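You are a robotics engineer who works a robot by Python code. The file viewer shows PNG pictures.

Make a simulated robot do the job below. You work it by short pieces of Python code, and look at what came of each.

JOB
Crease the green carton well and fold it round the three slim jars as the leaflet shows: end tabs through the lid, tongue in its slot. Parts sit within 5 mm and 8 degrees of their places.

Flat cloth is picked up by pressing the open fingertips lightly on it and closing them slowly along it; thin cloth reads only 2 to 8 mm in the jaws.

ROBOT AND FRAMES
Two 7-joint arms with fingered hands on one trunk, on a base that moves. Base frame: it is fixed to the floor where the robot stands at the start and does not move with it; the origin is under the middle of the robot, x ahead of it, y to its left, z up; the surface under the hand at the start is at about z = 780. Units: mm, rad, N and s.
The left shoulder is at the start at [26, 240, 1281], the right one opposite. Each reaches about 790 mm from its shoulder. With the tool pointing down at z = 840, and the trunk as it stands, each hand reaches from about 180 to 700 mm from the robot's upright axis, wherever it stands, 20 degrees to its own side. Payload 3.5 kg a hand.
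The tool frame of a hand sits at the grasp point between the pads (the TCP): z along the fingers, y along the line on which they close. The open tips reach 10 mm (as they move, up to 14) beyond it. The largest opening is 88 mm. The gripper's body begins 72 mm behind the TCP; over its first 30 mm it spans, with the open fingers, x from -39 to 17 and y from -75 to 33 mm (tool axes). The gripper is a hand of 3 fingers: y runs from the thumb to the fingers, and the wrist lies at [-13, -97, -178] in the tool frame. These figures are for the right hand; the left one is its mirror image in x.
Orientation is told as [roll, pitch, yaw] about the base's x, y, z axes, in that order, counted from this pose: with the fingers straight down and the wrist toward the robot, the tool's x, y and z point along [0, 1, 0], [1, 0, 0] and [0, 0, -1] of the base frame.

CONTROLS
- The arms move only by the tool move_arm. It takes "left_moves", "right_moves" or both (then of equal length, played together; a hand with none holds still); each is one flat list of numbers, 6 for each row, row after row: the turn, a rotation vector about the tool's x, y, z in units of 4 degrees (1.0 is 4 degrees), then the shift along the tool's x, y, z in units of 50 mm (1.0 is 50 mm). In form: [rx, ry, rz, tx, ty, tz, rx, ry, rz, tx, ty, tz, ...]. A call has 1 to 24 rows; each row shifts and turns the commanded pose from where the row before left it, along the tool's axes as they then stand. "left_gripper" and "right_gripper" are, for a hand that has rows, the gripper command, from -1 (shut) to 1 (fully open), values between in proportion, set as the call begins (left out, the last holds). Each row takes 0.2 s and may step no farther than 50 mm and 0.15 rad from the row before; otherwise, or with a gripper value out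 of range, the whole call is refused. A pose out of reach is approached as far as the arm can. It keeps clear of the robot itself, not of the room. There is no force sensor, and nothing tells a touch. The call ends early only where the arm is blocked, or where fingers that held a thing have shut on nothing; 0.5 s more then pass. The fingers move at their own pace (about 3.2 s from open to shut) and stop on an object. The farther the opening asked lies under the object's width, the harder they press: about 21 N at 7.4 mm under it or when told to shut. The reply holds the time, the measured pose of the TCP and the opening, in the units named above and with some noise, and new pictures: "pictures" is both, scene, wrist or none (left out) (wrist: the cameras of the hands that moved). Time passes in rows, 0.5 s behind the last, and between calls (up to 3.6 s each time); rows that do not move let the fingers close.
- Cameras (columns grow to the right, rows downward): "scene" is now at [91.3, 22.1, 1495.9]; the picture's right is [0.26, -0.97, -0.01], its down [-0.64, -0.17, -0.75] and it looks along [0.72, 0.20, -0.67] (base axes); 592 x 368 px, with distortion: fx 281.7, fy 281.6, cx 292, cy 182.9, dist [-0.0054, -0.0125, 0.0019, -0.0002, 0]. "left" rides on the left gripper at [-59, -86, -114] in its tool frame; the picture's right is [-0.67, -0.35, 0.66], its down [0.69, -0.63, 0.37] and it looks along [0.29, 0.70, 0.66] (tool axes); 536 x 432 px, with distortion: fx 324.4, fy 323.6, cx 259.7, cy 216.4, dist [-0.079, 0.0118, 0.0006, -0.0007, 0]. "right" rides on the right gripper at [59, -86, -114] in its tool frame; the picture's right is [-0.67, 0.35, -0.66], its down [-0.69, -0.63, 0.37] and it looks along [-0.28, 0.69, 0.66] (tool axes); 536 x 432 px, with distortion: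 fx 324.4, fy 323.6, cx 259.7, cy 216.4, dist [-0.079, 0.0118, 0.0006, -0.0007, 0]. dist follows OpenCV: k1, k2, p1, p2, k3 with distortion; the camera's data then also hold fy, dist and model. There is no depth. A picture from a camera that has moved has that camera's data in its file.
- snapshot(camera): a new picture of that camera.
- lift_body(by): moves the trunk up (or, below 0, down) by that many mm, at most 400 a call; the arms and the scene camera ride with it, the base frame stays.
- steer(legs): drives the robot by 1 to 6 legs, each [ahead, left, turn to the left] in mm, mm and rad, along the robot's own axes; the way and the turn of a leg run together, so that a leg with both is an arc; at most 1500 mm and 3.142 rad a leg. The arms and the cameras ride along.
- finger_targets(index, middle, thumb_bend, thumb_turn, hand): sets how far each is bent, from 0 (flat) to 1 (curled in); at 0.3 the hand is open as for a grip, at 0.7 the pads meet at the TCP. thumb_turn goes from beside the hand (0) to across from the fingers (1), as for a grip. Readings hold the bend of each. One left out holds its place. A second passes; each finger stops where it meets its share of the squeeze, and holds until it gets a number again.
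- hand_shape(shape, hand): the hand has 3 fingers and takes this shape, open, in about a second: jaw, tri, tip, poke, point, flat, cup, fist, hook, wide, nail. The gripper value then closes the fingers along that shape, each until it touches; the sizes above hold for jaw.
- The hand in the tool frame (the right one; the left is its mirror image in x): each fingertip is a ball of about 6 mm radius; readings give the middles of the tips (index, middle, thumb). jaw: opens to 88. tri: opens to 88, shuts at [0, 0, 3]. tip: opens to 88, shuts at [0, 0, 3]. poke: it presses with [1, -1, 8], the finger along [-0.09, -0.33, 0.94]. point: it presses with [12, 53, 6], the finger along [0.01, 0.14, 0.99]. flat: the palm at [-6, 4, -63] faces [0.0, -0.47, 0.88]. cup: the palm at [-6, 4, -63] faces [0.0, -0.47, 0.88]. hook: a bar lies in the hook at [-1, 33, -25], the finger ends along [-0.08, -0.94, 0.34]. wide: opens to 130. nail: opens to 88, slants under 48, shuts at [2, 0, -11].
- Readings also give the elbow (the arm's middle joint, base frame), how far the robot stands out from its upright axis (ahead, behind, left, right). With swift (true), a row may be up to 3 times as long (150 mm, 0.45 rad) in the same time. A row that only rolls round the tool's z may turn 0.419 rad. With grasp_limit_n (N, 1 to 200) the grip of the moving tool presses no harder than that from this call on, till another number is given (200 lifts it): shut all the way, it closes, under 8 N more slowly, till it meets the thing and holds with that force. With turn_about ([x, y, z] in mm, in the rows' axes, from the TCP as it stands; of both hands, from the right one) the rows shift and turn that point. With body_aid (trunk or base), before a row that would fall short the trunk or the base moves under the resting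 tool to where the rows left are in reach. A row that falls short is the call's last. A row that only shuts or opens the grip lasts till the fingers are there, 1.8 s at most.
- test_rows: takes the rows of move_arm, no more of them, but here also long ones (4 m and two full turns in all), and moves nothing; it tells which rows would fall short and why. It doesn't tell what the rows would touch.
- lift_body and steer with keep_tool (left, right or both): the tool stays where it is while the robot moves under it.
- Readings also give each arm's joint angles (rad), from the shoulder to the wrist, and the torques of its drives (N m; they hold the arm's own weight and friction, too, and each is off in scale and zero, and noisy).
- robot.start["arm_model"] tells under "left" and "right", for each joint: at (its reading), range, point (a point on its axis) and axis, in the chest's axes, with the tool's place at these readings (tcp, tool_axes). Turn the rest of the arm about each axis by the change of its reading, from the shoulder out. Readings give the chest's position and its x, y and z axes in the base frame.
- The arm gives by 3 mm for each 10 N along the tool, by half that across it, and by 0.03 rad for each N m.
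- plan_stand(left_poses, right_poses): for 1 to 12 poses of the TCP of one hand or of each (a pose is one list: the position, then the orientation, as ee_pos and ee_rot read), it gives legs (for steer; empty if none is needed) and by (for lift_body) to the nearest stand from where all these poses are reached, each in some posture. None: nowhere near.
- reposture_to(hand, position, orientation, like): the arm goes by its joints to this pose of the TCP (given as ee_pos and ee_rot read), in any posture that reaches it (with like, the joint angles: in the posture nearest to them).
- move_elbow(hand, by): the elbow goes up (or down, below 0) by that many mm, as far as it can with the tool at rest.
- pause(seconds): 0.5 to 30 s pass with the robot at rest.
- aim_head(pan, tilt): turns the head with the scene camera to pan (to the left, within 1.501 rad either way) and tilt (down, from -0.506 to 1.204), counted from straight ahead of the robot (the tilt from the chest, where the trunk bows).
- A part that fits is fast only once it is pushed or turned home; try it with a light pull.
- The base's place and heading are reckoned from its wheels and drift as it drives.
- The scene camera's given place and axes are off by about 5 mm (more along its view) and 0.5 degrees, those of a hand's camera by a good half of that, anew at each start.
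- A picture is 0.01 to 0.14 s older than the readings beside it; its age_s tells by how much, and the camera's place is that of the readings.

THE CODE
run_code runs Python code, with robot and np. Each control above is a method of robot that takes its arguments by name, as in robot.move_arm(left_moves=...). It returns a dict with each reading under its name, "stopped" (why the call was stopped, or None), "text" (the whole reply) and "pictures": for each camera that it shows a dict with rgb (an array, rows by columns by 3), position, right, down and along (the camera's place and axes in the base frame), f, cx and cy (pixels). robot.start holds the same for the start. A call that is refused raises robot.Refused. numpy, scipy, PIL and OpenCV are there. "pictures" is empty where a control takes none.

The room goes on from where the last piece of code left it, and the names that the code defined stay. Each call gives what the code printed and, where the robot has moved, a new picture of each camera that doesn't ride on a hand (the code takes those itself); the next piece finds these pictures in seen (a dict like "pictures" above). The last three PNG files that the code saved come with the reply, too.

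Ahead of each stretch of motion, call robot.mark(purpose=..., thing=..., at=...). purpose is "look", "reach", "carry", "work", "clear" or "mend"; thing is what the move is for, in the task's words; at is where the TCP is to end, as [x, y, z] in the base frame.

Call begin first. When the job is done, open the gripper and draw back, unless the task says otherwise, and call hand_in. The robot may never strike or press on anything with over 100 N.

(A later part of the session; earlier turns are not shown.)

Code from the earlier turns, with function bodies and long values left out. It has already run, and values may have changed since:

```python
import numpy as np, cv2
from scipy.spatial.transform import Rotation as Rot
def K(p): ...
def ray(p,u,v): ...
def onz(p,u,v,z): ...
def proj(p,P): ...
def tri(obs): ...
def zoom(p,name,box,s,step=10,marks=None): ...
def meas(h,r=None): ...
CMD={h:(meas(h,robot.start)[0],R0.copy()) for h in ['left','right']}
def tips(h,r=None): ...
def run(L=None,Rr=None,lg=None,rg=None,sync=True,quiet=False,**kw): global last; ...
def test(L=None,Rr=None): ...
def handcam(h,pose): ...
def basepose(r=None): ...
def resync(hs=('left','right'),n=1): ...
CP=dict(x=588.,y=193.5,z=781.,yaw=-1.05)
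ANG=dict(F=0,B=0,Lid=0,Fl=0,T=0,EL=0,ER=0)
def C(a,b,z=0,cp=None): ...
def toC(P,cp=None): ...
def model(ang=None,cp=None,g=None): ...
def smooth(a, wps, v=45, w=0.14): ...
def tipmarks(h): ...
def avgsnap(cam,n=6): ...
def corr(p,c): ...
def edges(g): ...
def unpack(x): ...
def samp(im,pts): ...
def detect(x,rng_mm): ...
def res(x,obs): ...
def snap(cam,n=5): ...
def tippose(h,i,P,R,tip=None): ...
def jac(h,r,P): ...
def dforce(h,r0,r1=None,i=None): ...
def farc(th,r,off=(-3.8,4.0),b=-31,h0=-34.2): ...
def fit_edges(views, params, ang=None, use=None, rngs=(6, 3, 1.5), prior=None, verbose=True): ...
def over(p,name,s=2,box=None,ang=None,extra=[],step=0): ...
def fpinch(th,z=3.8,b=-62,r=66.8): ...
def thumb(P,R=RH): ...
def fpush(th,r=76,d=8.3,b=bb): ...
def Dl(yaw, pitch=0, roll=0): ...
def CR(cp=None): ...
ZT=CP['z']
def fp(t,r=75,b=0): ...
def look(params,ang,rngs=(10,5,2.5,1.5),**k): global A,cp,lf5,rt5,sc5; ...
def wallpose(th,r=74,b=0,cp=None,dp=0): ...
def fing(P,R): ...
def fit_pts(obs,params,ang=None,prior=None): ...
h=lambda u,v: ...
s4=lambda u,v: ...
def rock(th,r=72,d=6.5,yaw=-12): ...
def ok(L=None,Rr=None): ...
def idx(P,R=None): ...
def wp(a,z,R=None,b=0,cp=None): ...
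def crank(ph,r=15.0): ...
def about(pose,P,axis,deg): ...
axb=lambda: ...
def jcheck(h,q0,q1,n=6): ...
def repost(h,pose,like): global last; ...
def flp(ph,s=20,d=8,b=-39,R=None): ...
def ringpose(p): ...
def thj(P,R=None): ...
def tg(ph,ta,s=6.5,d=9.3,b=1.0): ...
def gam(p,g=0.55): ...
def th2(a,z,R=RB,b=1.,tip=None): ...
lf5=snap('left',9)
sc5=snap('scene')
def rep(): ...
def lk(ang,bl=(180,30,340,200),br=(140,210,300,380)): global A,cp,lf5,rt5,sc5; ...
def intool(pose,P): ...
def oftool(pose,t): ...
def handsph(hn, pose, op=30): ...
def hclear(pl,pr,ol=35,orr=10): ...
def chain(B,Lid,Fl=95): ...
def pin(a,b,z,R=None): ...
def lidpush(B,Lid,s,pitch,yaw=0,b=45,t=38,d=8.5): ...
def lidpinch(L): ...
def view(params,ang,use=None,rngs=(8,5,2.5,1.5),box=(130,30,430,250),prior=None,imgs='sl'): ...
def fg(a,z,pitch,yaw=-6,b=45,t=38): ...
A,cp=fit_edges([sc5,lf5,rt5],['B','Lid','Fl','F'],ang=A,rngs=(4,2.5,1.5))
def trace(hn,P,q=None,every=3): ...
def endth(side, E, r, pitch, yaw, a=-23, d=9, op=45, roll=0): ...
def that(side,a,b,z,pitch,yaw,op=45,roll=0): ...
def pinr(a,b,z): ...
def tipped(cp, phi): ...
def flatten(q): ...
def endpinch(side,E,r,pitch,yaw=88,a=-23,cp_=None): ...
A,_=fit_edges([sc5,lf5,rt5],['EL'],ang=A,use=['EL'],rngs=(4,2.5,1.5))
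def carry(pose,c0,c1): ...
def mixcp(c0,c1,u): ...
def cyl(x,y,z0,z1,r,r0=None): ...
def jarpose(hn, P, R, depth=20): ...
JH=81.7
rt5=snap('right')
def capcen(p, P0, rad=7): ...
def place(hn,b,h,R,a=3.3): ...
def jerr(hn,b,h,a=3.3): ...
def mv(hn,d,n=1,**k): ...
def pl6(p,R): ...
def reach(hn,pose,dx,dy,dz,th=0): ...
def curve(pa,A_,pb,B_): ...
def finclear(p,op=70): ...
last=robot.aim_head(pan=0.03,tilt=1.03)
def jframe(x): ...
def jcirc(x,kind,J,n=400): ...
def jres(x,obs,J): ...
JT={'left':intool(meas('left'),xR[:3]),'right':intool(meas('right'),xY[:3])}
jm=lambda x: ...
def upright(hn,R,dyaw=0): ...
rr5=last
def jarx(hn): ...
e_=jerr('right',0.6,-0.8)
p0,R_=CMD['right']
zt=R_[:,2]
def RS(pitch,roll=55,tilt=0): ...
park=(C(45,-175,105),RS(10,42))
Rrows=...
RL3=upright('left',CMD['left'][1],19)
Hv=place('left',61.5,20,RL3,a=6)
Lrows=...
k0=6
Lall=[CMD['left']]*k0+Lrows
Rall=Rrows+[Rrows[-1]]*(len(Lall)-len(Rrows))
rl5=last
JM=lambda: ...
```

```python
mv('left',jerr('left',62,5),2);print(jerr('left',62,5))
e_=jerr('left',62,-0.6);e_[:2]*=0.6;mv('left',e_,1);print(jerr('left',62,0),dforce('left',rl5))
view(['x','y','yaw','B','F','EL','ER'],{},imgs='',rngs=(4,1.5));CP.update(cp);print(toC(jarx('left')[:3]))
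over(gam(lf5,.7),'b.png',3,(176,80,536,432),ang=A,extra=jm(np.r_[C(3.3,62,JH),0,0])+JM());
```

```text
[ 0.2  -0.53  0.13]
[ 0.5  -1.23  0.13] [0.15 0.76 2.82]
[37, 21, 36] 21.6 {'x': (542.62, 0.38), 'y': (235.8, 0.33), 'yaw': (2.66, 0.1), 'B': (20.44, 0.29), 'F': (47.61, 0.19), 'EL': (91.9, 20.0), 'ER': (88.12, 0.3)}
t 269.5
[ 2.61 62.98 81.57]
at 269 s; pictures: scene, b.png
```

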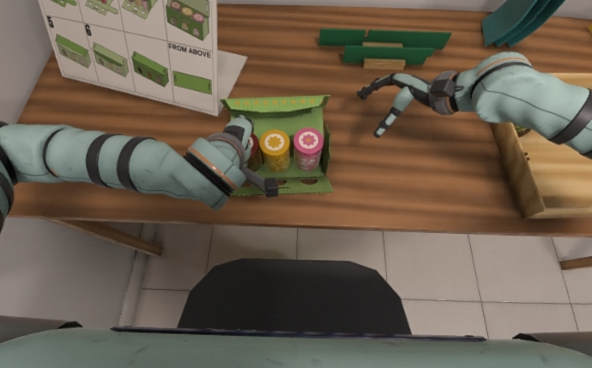

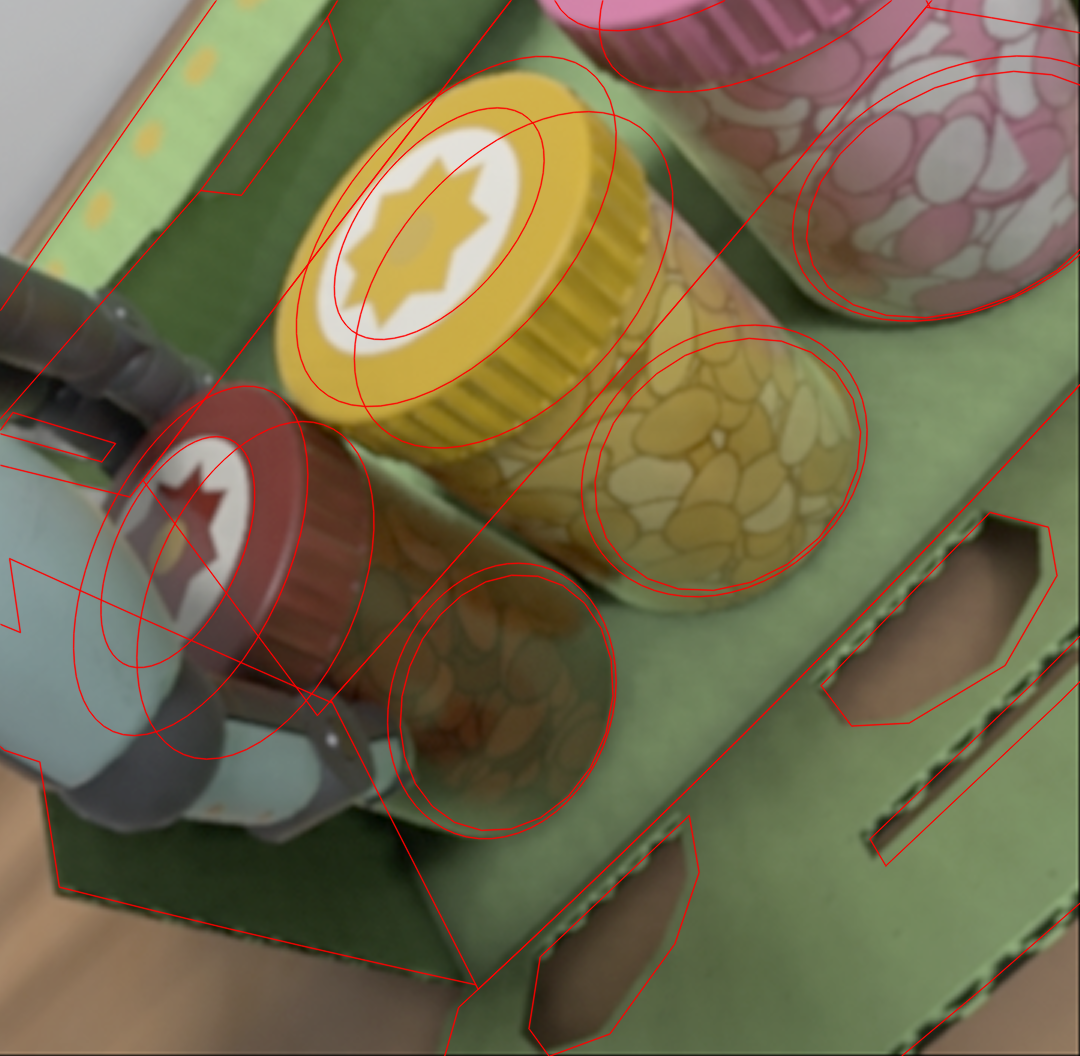

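```python
p0,R_=CMD['left']
robot.mark(purpose='clear',thing='red jar',at=[float(v) for v in p0+[4,12,24]])
run(L=[CMD['left']],lg=0.5,quiet=True)
run(L=[(p0+[0,0,12],R_),(p0+[2,12,24],R_)]);print([toC(t).round(1) for t in tips('left')])
view(['x','y','yaw','B','F','EL','ER'],{},imgs='',rngs=(4,1.5));CP.update(cp)
zoom(gam(lf5,.7),'b.png',(176,80,536,432),3,20);zoom(gam(sc5,.7),'a.png',(215,105,345,205),9,10);zoom(gam(rt5,.7),'c.png',(0,190,200,420),5,10);
```

```text
left pos [542.5 306.  868.1] err [ 0.59  0.82 -0.39] rpy [  3.  -10.4  -4.4] rerr 0.13 open 65.1 
   q [1.002, 0.853, -1.271, 2.417, 0.934, -2.121, 2.279] tau [12.95, 4.35, 3.59, 1.74, -0.39, -0.22, -0.02] elbow [433.5, 602.6, 1026.4]
[array([40.7, 59.9, 91. ]), array([43.5, 75.2, 90.8]), array([-35.8,  75.2,  77.3])]
[44, 26, 35] 24.2 {'x': (541.39, 0.38), 'y': (235.49, 0.33), 'yaw': (2.84, 0.08), 'B': (20.02, 0.28), 'F': (48.34, 0.32), 'EL': (93.12, 0.6), 'ER': (88.3, 0.31)}
t 271.7
at 272 s; pictures: scene, b.png, a.png, c.png
```

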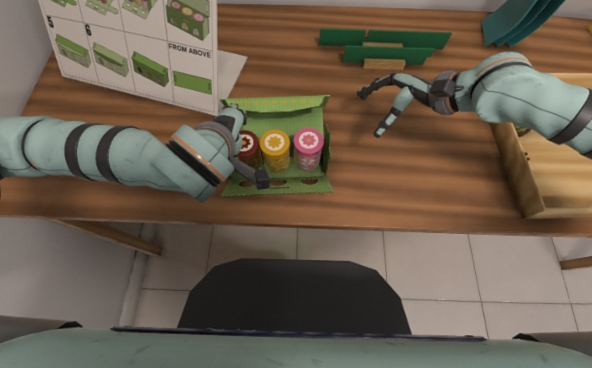

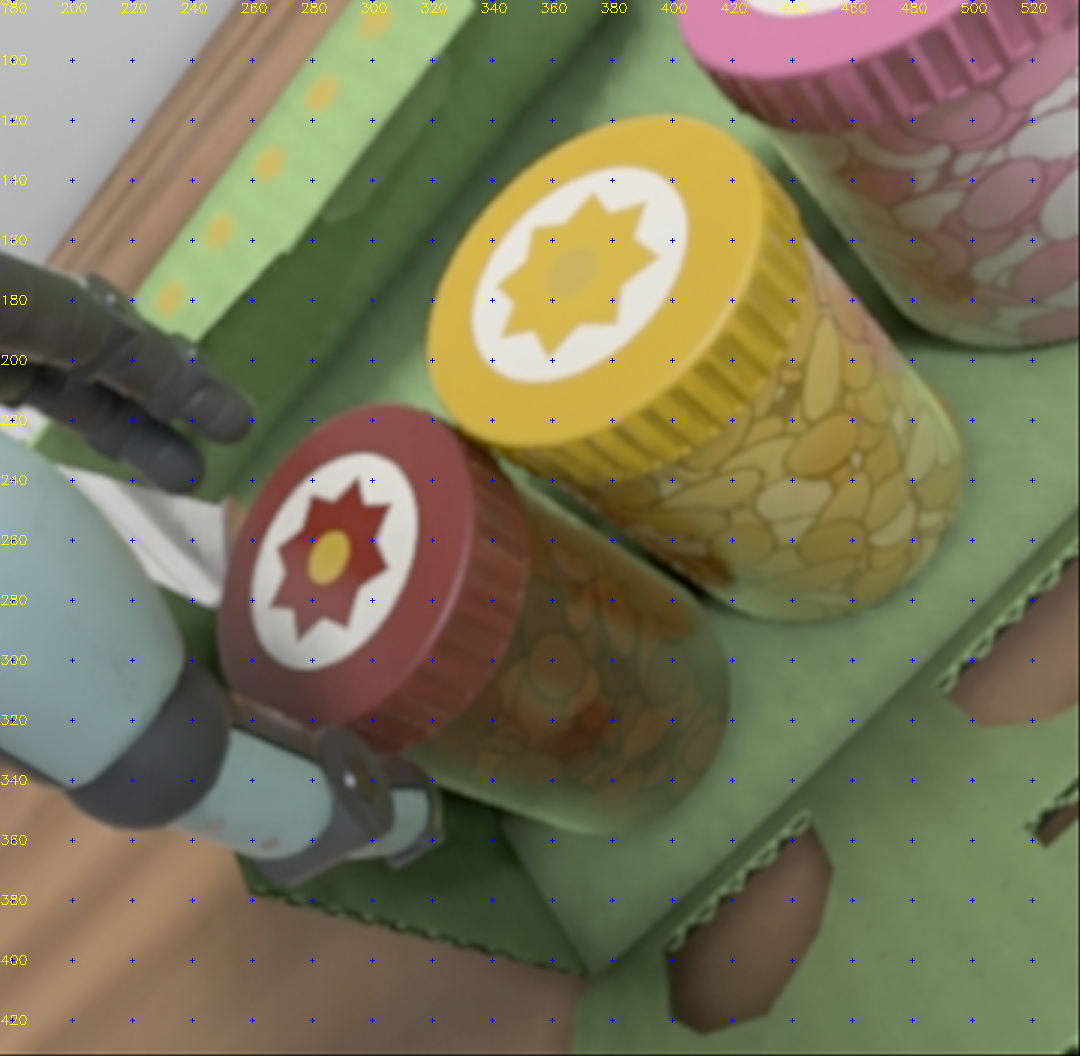

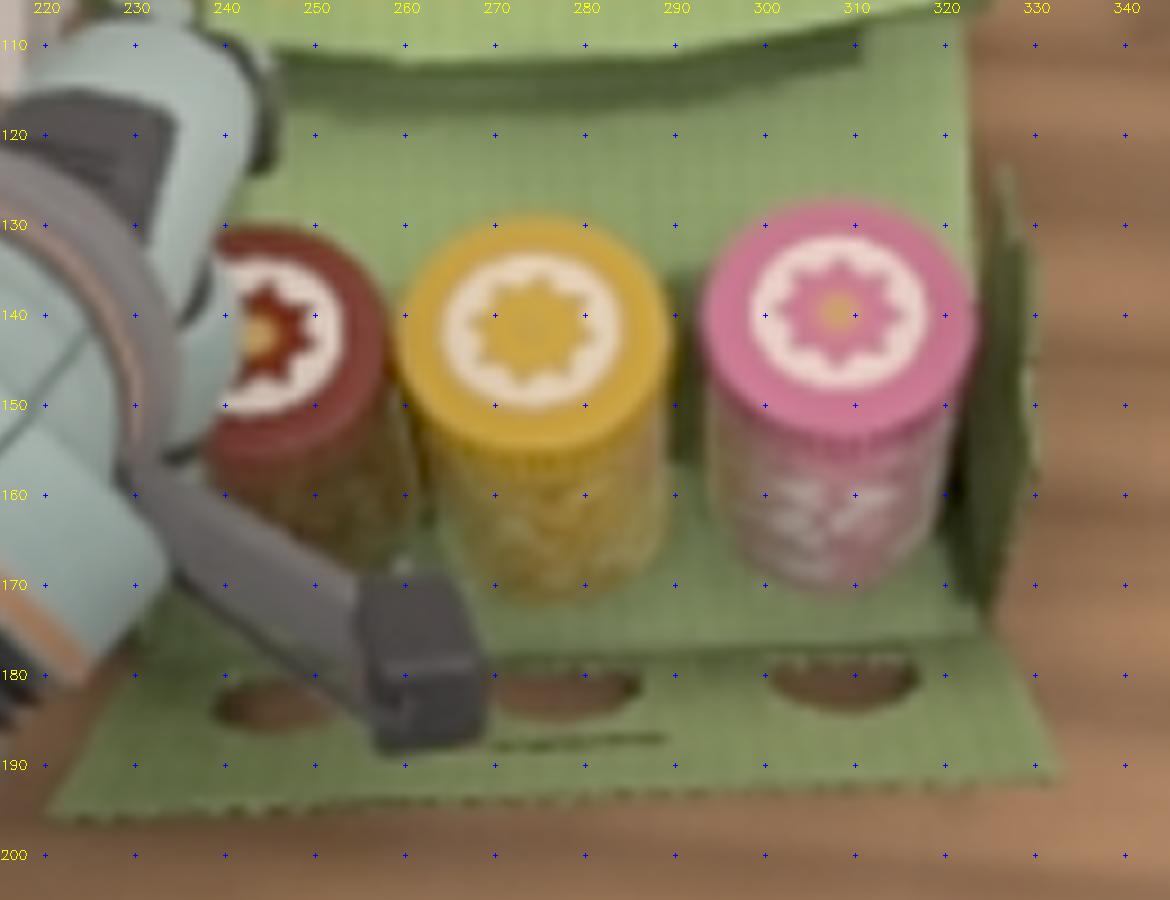

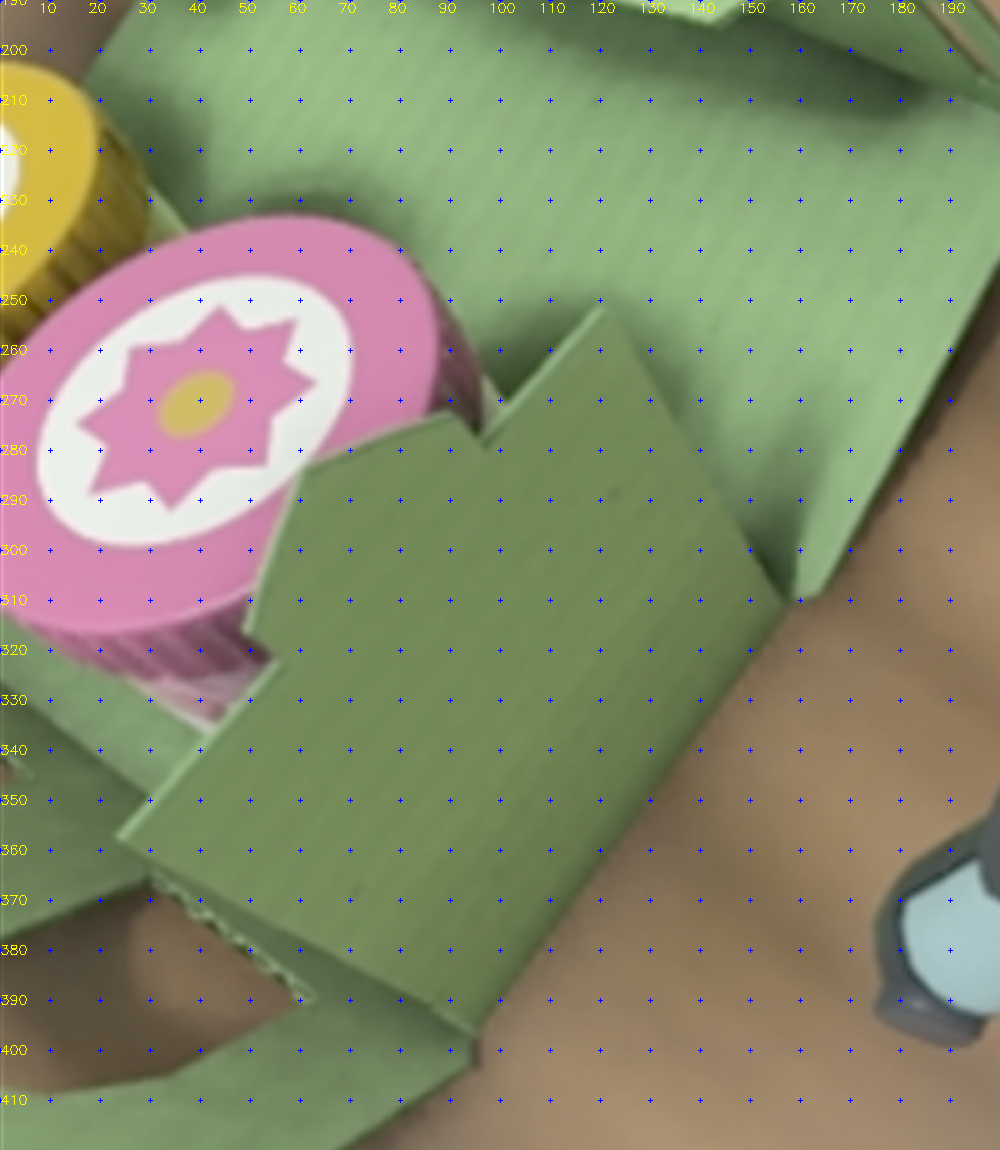

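```python
for nm,o in (('red',[(sc5,243.3,142.3),(lf5,285.7,265.7)]),('yellow',[(sc5,274,141.7),(lf5,367,171)]),('pink',[(sc5,308.2,139.7),(rt5,39.2,270.8)])):
    print(nm,[toC(onz(p,u,v,ZT+JH)).round(1)[:2] for p,u,v in o],toC(tri(o)[0]).round(1))
print('right tab tip',toC(tri([(sc5,326.4,123),(rt5,60.8,283.5)])[0]),'right shoulder',toC(tri([(sc5,330.3,157.5),(rt5,24,357.3)])[0]))
def ona(p,u,v,a):
    d=CR().T@ray(p,u,v);o=toC(p['position']);return o+d*(a-o[0])/d[0]
print('left corner',ona(lf5,259,377.5,-35),'left foot',ona(lf5,371,404.5,-35),'right corner',ona(rt5,24,357.3,-35),ona(rt5,95,397,-35))
print([toC(onz(sc5,u,v,ZT+64)).round(1) for u,v in ((220,196.3),(333,191.8))])
```

```text
red [array([ 3.6, 59.5]), array([ 3.3, 61.1])] [ 2.6 60.  82.7]
yellow [array([2.5, 2.2]), array([2. , 3.6])] [ 4.   2.8 79.7]
pink [array([  4.2, -62. ]), array([  2.9, -61.5])] [  3.2 -62.   82.6]
right tab tip [  7.9  -97.64 111.52] right shoulder [-35.58 -98.88  84.82]
left corner [-35.    94.21  87.35] left foot [-35.    96.22   4.17] right corner [-35.   -96.22  82.43] [ -35.   -105.53   12.53]
[array([-95.6, 101.3,  64. ]), array([ -95.2, -101.3,   64. ])]
at 272 s; pictures: none, as the robot has not moved
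```

```python
sc5=snap('scene',15);rt5=snap('right',9)
def wallout(sg,b0,E,tl):
    c,s_=np.cos(np.radians(E)),np.sin(np.radians(E))
    return np.array([C(a,sg*(b0+r*c),r*s_) for r,a in [(0,-34.8),(88,-34.8),(88,-14.3),(94,-14.3),(88+tl,0),(94,14.3),(88,14.3),(88,34.8),(0,34.8)]])
M=[np.array([C(a,b,88) for a in (-35,-15)]) for b in (-92,-96,-100)]+[np.array([C(a,b,106) for a in (-1,4)]) for b in (-92,-96,-100)]+[np.array([C(a,b,0) for a in (-40,-34)]) for b in (-92,-96,-100)]
zoom(gam(sc5,.8),'a.png',(312,115,342,185),16,0,M)
zoom(gam(sc5,.8),'b.png',(312,115,342,185),16,5)
ex=[wallout(-1,96.8,88.3,18)]
over(gam(rt5,.7),'c.png',4.5,(0,160,240,420),ang=dict(A,ER=0),extra=ex);
```

```text
at 272 s; pictures: a.png, b.png, c.png
```

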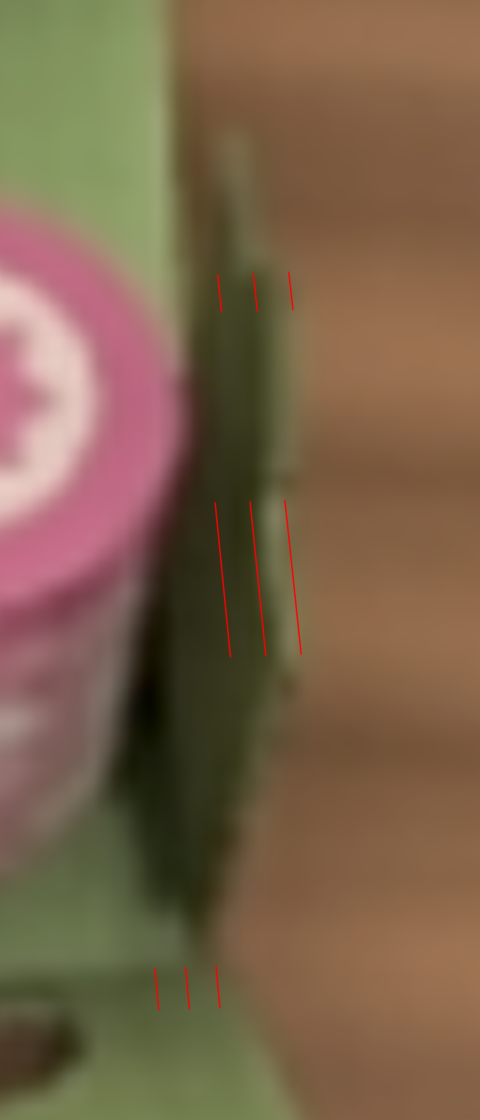

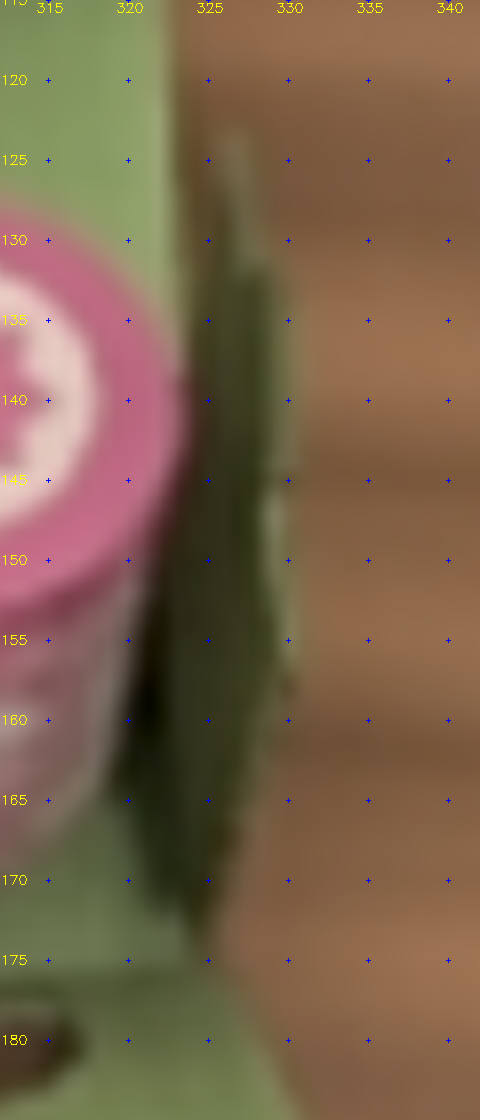

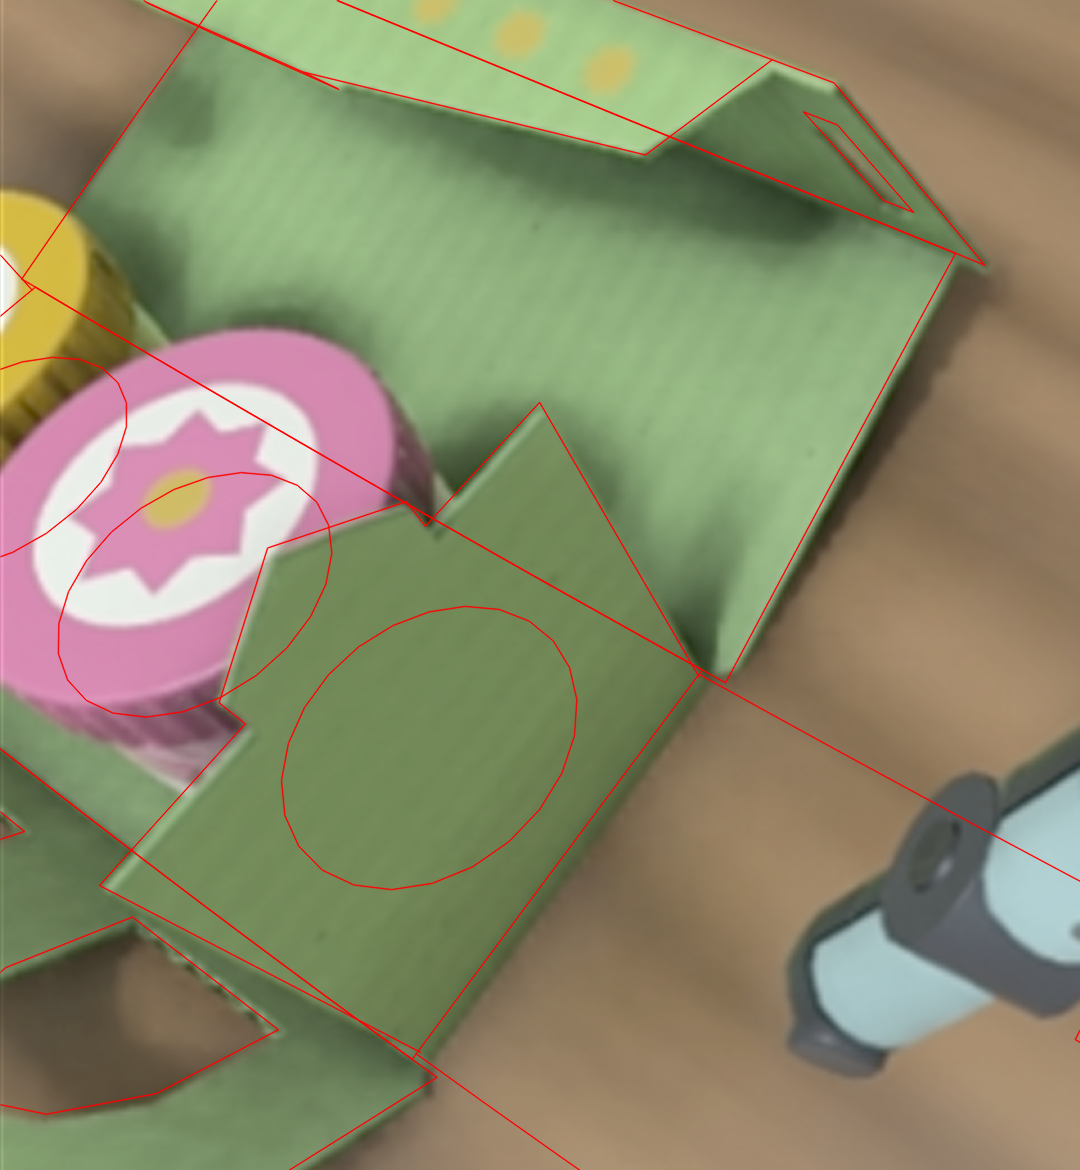

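```python
TL=np.array([0,-39.3,3.]);t_=toC(oftool(meas('left'),TL));print(t_)
d_=CR()@(np.array([-29,88.6,78.5])-t_)
robot.mark(purpose='work',thing='carton left end wall',at=[float(v) for v in CMD['left'][0]+d_])
lfb=snap('left',7);mv('left',d_,3);print(toC(oftool(meas('left'),TL)))
lf5=snap('left',7)
ex=[wallout(1,96,90,26)]
over(gam(lfb,.6),'a.png',5,(230,290,420,425),ang=dict(A,EL=0),extra=ex);over(gam(lf5,.6),'b.png',5,(230,290,420,425),ang=dict(A,EL=0),extra=ex);
```

```text
[-33.18  75.3   77.24]
[-29.39  88.63  77.36]
at 273 s; pictures: scene, a.png, b.png
```

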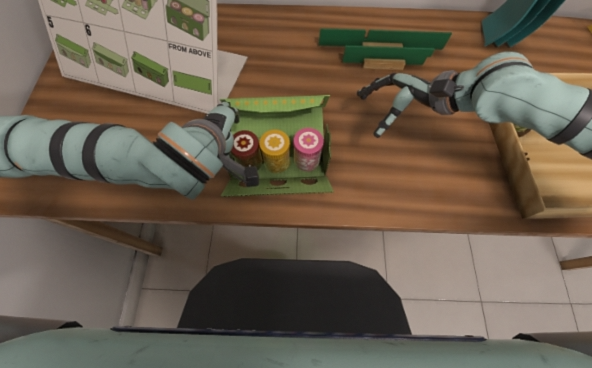

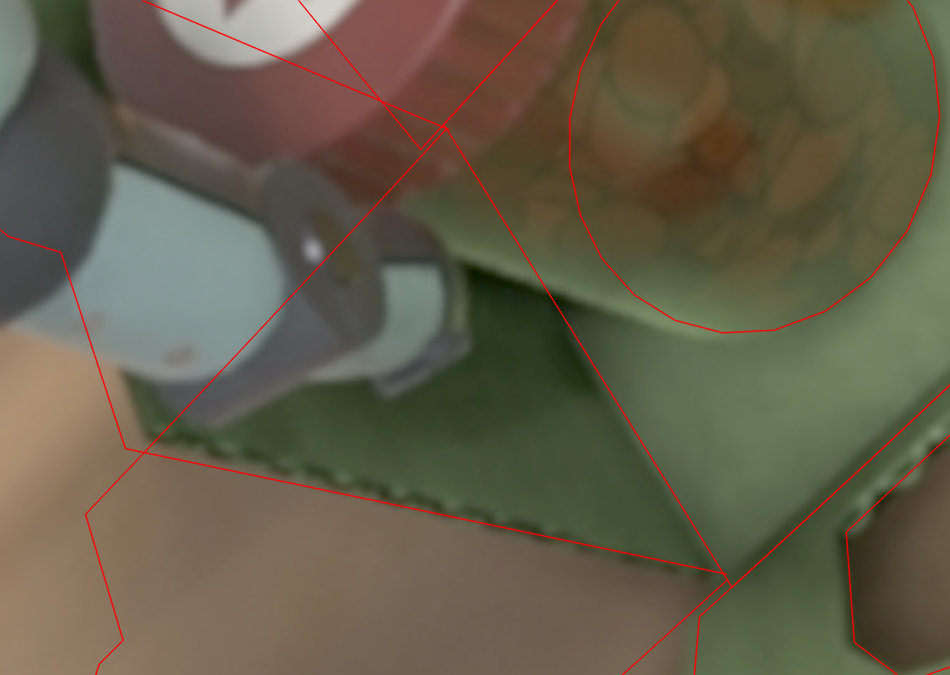

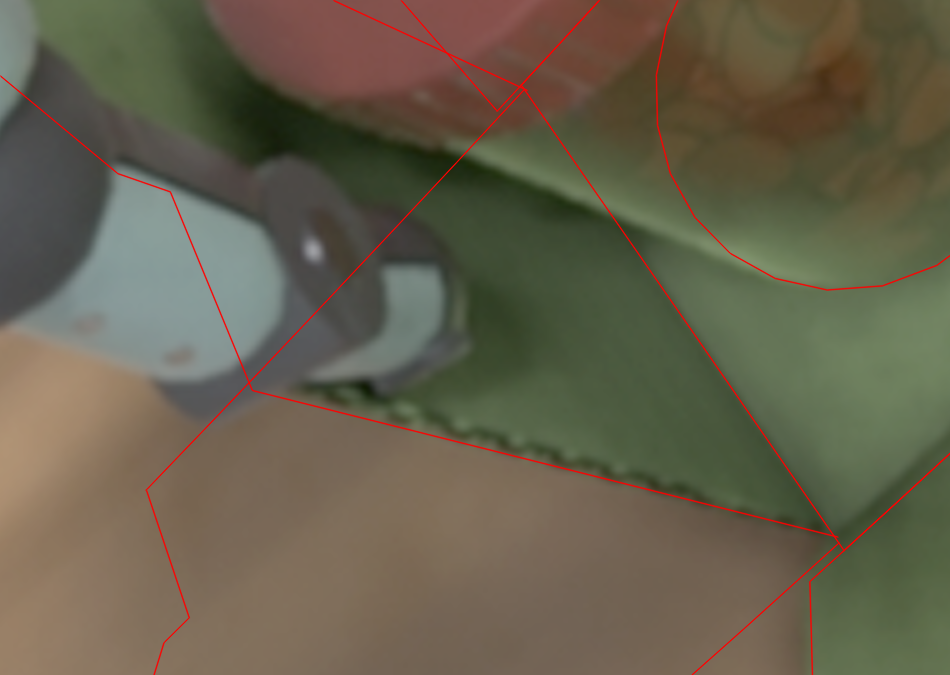

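```python
def lean(p,sg=1,a=-34.8,zs=np.arange(12,70,1.5),rng=6,b0=97):
    im=p['rgb'].astype(np.float32);bs=np.arange(b0-rng,b0+rng,.1);out=[]
    for z in zs:
        col=samp(im,proj(p,np.array([C(a,sg*b,z) for b in bs]))[None])[0];f=col[:,0]-0.6*col[:,1]
        lo,hi=f[:15].mean(),f[-15:].mean();out.append(bs[0]+0.1*np.clip((hi-f)/(hi-lo),0,1).sum())
    k,c=np.polyfit(zs,out,1);return dict(E=round(90-np.degrees(k),2),b0=round(c,2),sd=round(float(np.std(out-(k*zs+c))),2))
print(lean(lfb),lean(lf5))
```

```text
{'E': np.float64(92.23), 'b0': np.float64(98.13), 'sd': 0.15} {'E': np.float64(91.33), 'b0': np.float64(97.22), 'sd': 0.13}
at 273 s; pictures: none, as the robot has not moved
```

```python
import inspect
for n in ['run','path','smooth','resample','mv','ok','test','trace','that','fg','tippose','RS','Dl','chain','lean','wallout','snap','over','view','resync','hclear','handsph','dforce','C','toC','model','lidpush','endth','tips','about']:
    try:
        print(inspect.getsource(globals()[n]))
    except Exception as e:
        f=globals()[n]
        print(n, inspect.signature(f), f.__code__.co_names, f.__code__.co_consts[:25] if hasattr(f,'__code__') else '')
print(CP,ANG)
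s=snap('scene','s.png'); l=snap('left','l.png'); r=snap('right','r.png')
```

```text
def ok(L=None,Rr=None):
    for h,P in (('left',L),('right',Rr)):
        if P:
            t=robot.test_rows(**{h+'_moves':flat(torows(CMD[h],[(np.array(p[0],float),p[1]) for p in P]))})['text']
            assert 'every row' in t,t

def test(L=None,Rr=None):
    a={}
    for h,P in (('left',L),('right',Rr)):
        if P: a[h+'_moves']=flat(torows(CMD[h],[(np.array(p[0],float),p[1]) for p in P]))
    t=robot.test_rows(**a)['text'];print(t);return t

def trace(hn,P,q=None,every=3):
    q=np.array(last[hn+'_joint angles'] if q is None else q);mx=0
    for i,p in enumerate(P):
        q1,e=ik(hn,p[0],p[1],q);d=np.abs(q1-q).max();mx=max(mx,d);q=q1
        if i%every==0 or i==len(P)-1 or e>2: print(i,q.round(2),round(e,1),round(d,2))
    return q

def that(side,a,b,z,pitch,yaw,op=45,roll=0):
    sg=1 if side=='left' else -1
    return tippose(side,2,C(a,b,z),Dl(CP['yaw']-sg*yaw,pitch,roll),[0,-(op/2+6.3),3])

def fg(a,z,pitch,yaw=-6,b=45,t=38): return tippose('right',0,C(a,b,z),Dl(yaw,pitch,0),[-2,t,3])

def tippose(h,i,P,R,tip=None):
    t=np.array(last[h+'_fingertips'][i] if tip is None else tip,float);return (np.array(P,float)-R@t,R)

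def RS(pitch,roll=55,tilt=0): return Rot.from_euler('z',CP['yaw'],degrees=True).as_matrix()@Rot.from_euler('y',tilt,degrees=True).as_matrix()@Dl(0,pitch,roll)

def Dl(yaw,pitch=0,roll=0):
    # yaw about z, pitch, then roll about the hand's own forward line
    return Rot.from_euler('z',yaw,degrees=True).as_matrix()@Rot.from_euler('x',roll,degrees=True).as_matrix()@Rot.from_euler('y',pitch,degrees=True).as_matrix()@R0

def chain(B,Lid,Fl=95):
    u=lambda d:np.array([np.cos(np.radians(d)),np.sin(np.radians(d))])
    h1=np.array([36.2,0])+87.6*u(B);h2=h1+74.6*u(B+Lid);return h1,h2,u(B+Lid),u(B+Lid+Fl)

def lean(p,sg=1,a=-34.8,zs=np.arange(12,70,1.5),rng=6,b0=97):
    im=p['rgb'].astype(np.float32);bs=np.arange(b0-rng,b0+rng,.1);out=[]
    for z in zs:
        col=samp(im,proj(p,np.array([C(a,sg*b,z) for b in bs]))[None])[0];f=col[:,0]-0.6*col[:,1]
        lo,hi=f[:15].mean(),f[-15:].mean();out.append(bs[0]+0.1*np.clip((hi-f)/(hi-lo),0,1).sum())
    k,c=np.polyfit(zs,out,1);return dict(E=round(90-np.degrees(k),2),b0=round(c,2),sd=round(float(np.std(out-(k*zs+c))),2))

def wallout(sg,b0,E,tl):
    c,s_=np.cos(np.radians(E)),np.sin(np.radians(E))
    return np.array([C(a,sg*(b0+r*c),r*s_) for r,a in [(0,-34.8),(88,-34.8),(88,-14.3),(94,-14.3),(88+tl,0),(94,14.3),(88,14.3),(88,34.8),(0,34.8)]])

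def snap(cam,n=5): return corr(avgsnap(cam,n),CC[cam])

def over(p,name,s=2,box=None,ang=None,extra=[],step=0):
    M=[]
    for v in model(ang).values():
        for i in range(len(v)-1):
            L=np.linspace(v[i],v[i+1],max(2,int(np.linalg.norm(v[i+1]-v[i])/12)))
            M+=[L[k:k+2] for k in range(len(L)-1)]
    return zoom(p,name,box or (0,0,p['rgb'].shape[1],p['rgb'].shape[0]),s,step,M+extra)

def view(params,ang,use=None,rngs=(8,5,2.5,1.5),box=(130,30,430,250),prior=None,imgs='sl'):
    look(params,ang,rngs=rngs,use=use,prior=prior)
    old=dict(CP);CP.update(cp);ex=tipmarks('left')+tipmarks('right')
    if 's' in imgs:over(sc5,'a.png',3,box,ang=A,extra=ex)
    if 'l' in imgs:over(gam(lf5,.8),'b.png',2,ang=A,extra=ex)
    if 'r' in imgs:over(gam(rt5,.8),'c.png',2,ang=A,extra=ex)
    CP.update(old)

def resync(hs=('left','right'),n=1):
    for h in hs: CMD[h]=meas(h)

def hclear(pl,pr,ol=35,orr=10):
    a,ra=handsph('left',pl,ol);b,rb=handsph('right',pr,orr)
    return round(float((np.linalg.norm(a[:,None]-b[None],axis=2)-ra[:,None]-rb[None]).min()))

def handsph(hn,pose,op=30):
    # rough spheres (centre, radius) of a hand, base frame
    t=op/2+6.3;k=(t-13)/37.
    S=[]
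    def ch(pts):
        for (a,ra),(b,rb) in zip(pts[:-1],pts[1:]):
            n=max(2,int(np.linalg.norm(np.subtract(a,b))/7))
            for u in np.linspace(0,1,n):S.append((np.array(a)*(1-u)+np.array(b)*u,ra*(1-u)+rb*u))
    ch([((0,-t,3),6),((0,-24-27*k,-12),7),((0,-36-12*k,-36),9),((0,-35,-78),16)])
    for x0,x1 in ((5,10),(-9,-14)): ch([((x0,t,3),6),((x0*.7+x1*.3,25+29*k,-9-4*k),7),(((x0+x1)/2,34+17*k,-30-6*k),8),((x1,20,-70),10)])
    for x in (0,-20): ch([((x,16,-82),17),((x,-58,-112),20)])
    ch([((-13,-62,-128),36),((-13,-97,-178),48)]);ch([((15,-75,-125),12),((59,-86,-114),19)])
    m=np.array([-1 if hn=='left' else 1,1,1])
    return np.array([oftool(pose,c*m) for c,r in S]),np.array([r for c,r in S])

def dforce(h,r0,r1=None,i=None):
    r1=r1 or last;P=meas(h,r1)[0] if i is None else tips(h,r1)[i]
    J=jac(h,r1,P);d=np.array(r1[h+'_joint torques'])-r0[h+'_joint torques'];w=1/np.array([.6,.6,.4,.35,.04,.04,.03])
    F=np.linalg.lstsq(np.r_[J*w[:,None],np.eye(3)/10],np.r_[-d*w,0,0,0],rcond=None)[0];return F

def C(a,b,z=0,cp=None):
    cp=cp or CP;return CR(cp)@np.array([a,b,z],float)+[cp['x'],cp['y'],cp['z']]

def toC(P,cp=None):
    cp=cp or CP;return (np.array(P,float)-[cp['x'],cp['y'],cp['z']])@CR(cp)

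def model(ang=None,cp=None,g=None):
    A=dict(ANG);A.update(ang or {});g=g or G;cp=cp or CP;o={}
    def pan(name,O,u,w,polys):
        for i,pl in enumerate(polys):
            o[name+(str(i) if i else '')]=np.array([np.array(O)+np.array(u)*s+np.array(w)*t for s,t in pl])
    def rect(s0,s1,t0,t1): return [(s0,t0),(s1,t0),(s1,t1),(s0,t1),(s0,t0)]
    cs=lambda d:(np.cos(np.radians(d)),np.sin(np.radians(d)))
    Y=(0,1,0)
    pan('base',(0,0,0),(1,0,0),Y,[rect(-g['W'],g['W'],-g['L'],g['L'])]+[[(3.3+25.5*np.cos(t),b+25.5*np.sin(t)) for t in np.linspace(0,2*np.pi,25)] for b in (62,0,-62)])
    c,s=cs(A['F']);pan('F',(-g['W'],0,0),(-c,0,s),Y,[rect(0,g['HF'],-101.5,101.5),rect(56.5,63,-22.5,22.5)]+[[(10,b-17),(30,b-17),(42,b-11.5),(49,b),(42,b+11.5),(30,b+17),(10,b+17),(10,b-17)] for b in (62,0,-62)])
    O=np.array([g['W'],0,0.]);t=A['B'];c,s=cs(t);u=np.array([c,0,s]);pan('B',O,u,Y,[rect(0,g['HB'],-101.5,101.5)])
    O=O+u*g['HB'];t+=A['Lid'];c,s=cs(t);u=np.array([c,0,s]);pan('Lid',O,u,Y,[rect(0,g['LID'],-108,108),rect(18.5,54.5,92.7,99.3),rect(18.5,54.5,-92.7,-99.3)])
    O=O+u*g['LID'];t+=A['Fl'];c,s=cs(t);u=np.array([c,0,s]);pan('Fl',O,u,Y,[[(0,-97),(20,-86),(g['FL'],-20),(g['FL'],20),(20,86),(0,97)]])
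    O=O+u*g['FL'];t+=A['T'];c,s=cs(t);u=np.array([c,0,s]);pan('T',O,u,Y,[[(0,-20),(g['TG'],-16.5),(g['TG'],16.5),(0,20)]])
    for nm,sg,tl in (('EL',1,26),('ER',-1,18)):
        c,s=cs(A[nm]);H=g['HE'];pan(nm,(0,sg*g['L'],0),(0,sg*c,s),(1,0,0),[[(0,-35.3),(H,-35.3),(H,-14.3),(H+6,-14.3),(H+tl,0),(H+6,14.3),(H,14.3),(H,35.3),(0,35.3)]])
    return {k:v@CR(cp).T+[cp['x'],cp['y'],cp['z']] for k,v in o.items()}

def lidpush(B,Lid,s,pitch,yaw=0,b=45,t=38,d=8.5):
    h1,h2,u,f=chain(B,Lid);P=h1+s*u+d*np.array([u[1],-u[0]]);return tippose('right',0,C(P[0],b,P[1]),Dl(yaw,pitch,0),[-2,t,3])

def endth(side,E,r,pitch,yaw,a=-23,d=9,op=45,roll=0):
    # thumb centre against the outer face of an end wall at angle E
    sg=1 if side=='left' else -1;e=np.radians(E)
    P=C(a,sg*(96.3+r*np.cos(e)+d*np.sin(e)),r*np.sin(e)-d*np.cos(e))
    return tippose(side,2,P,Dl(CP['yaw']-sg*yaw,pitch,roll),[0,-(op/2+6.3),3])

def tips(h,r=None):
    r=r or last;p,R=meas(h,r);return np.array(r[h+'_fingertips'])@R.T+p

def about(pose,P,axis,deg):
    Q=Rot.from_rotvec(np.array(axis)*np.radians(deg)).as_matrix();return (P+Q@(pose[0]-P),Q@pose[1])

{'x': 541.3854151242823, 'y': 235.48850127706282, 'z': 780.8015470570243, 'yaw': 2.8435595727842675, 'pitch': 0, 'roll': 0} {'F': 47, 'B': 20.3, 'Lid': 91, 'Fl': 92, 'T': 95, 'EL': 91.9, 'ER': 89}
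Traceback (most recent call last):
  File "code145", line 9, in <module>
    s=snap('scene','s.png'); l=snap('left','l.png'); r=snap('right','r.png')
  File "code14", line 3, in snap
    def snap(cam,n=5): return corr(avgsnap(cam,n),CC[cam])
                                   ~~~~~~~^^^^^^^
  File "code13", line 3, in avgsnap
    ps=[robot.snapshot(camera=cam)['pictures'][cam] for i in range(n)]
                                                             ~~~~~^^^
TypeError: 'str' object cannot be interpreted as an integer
at 273 s; pictures: none, as the robot has not moved
```

```python
sc5=snap('scene');lf5=snap('left');rt5=snap('right')
ANG.update(EL=91.3,ER=88.3,F=47.5)
ex=tipmarks('left')+tipmarks('right')
over(sc5,'a.png',3,(130,30,430,250),extra=ex);zoom(gam(lf5,.8),'b.png',(0,0,536,432),2,0,[]);zoom(gam(rt5,.8),'c.png',(0,0,536,432),2,0,[])
print(lean(lf5))
```

```text
{'E': np.float64(91.33), 'b0': np.float64(97.21), 'sd': 0.16}
at 273 s; pictures: a.png, b.png, c.png
```

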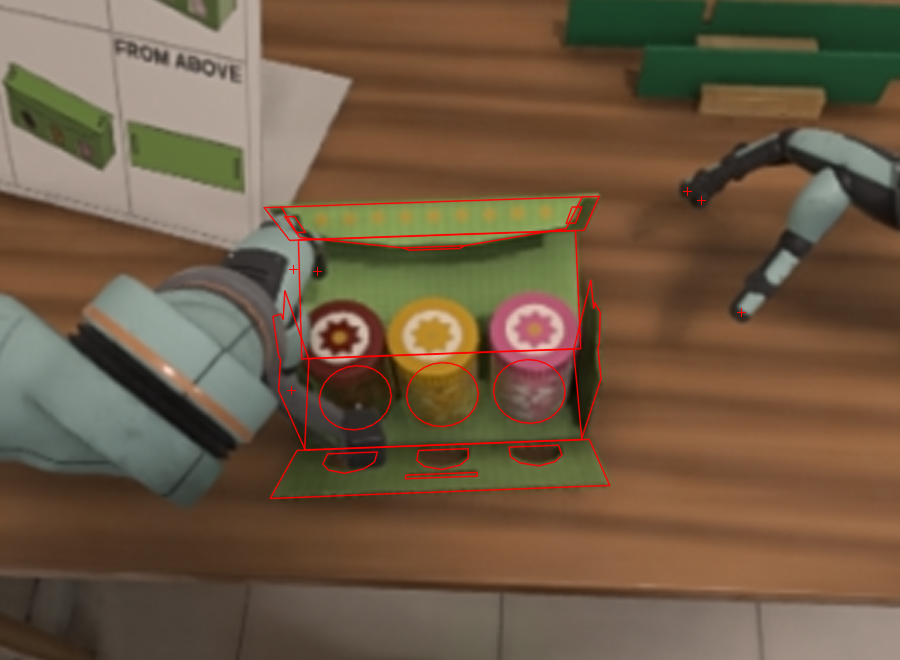

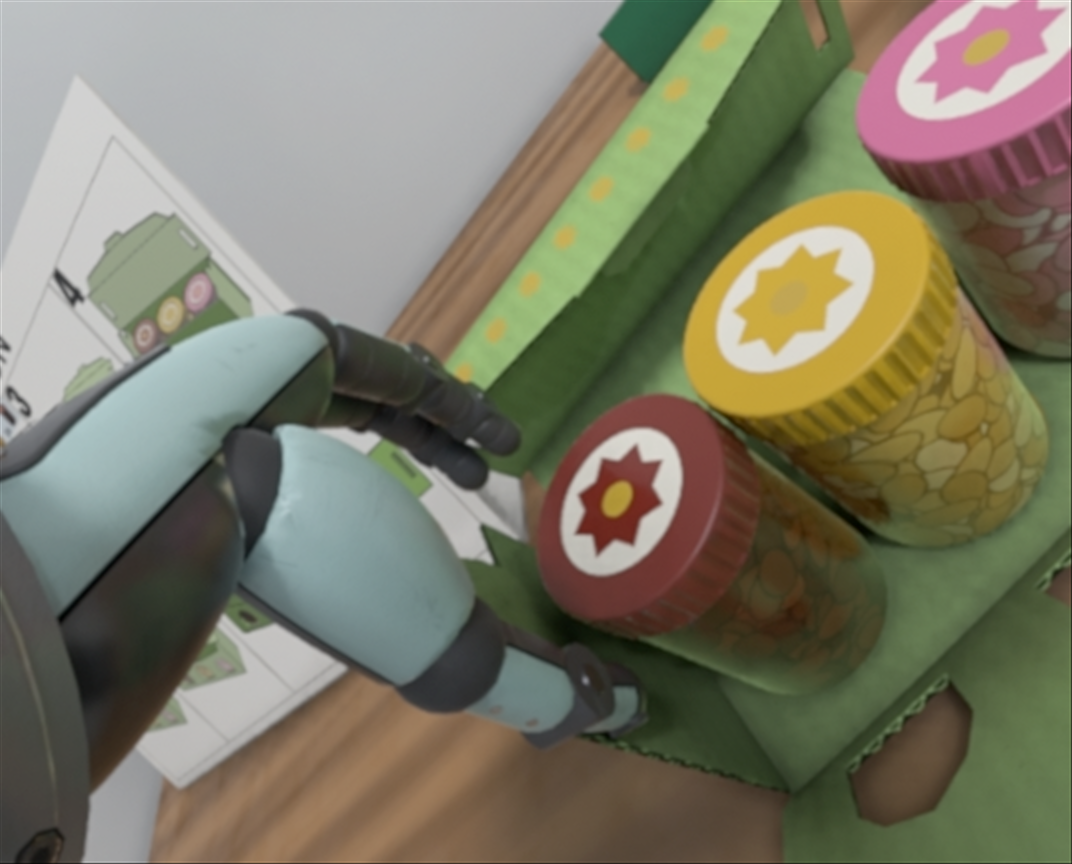

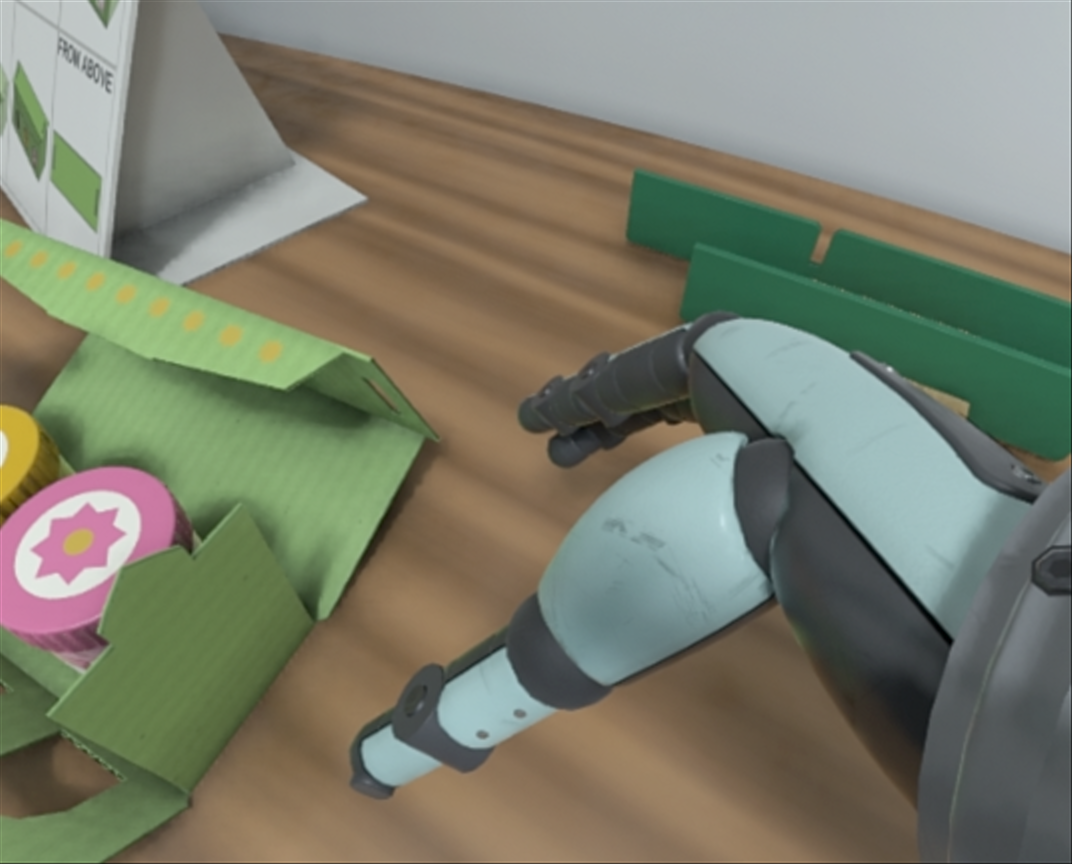

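```python
d=CR()@np.array([0,1.6,0])
robot.mark(purpose='work',thing='left end wall of the green carton',at=list(map(float,CMD['left'][0]+d)))
mv('left',d,1)
lf5=snap('left');print(lean(lf5));print(toC(tips('left')).round(1))
over(gam(lf5,.8),'b.png',2,extra=tipmarks('left'))
```

```text
{'E': np.float64(90.31), 'b0': np.float64(97.62), 'sd': 0.13}
[[ 47.3  75.4  93.6]
 [ 50.1  90.6  93.4]
 [-29.1  90.9  79.8]]
at 273 s; pictures: scene, b.png
```

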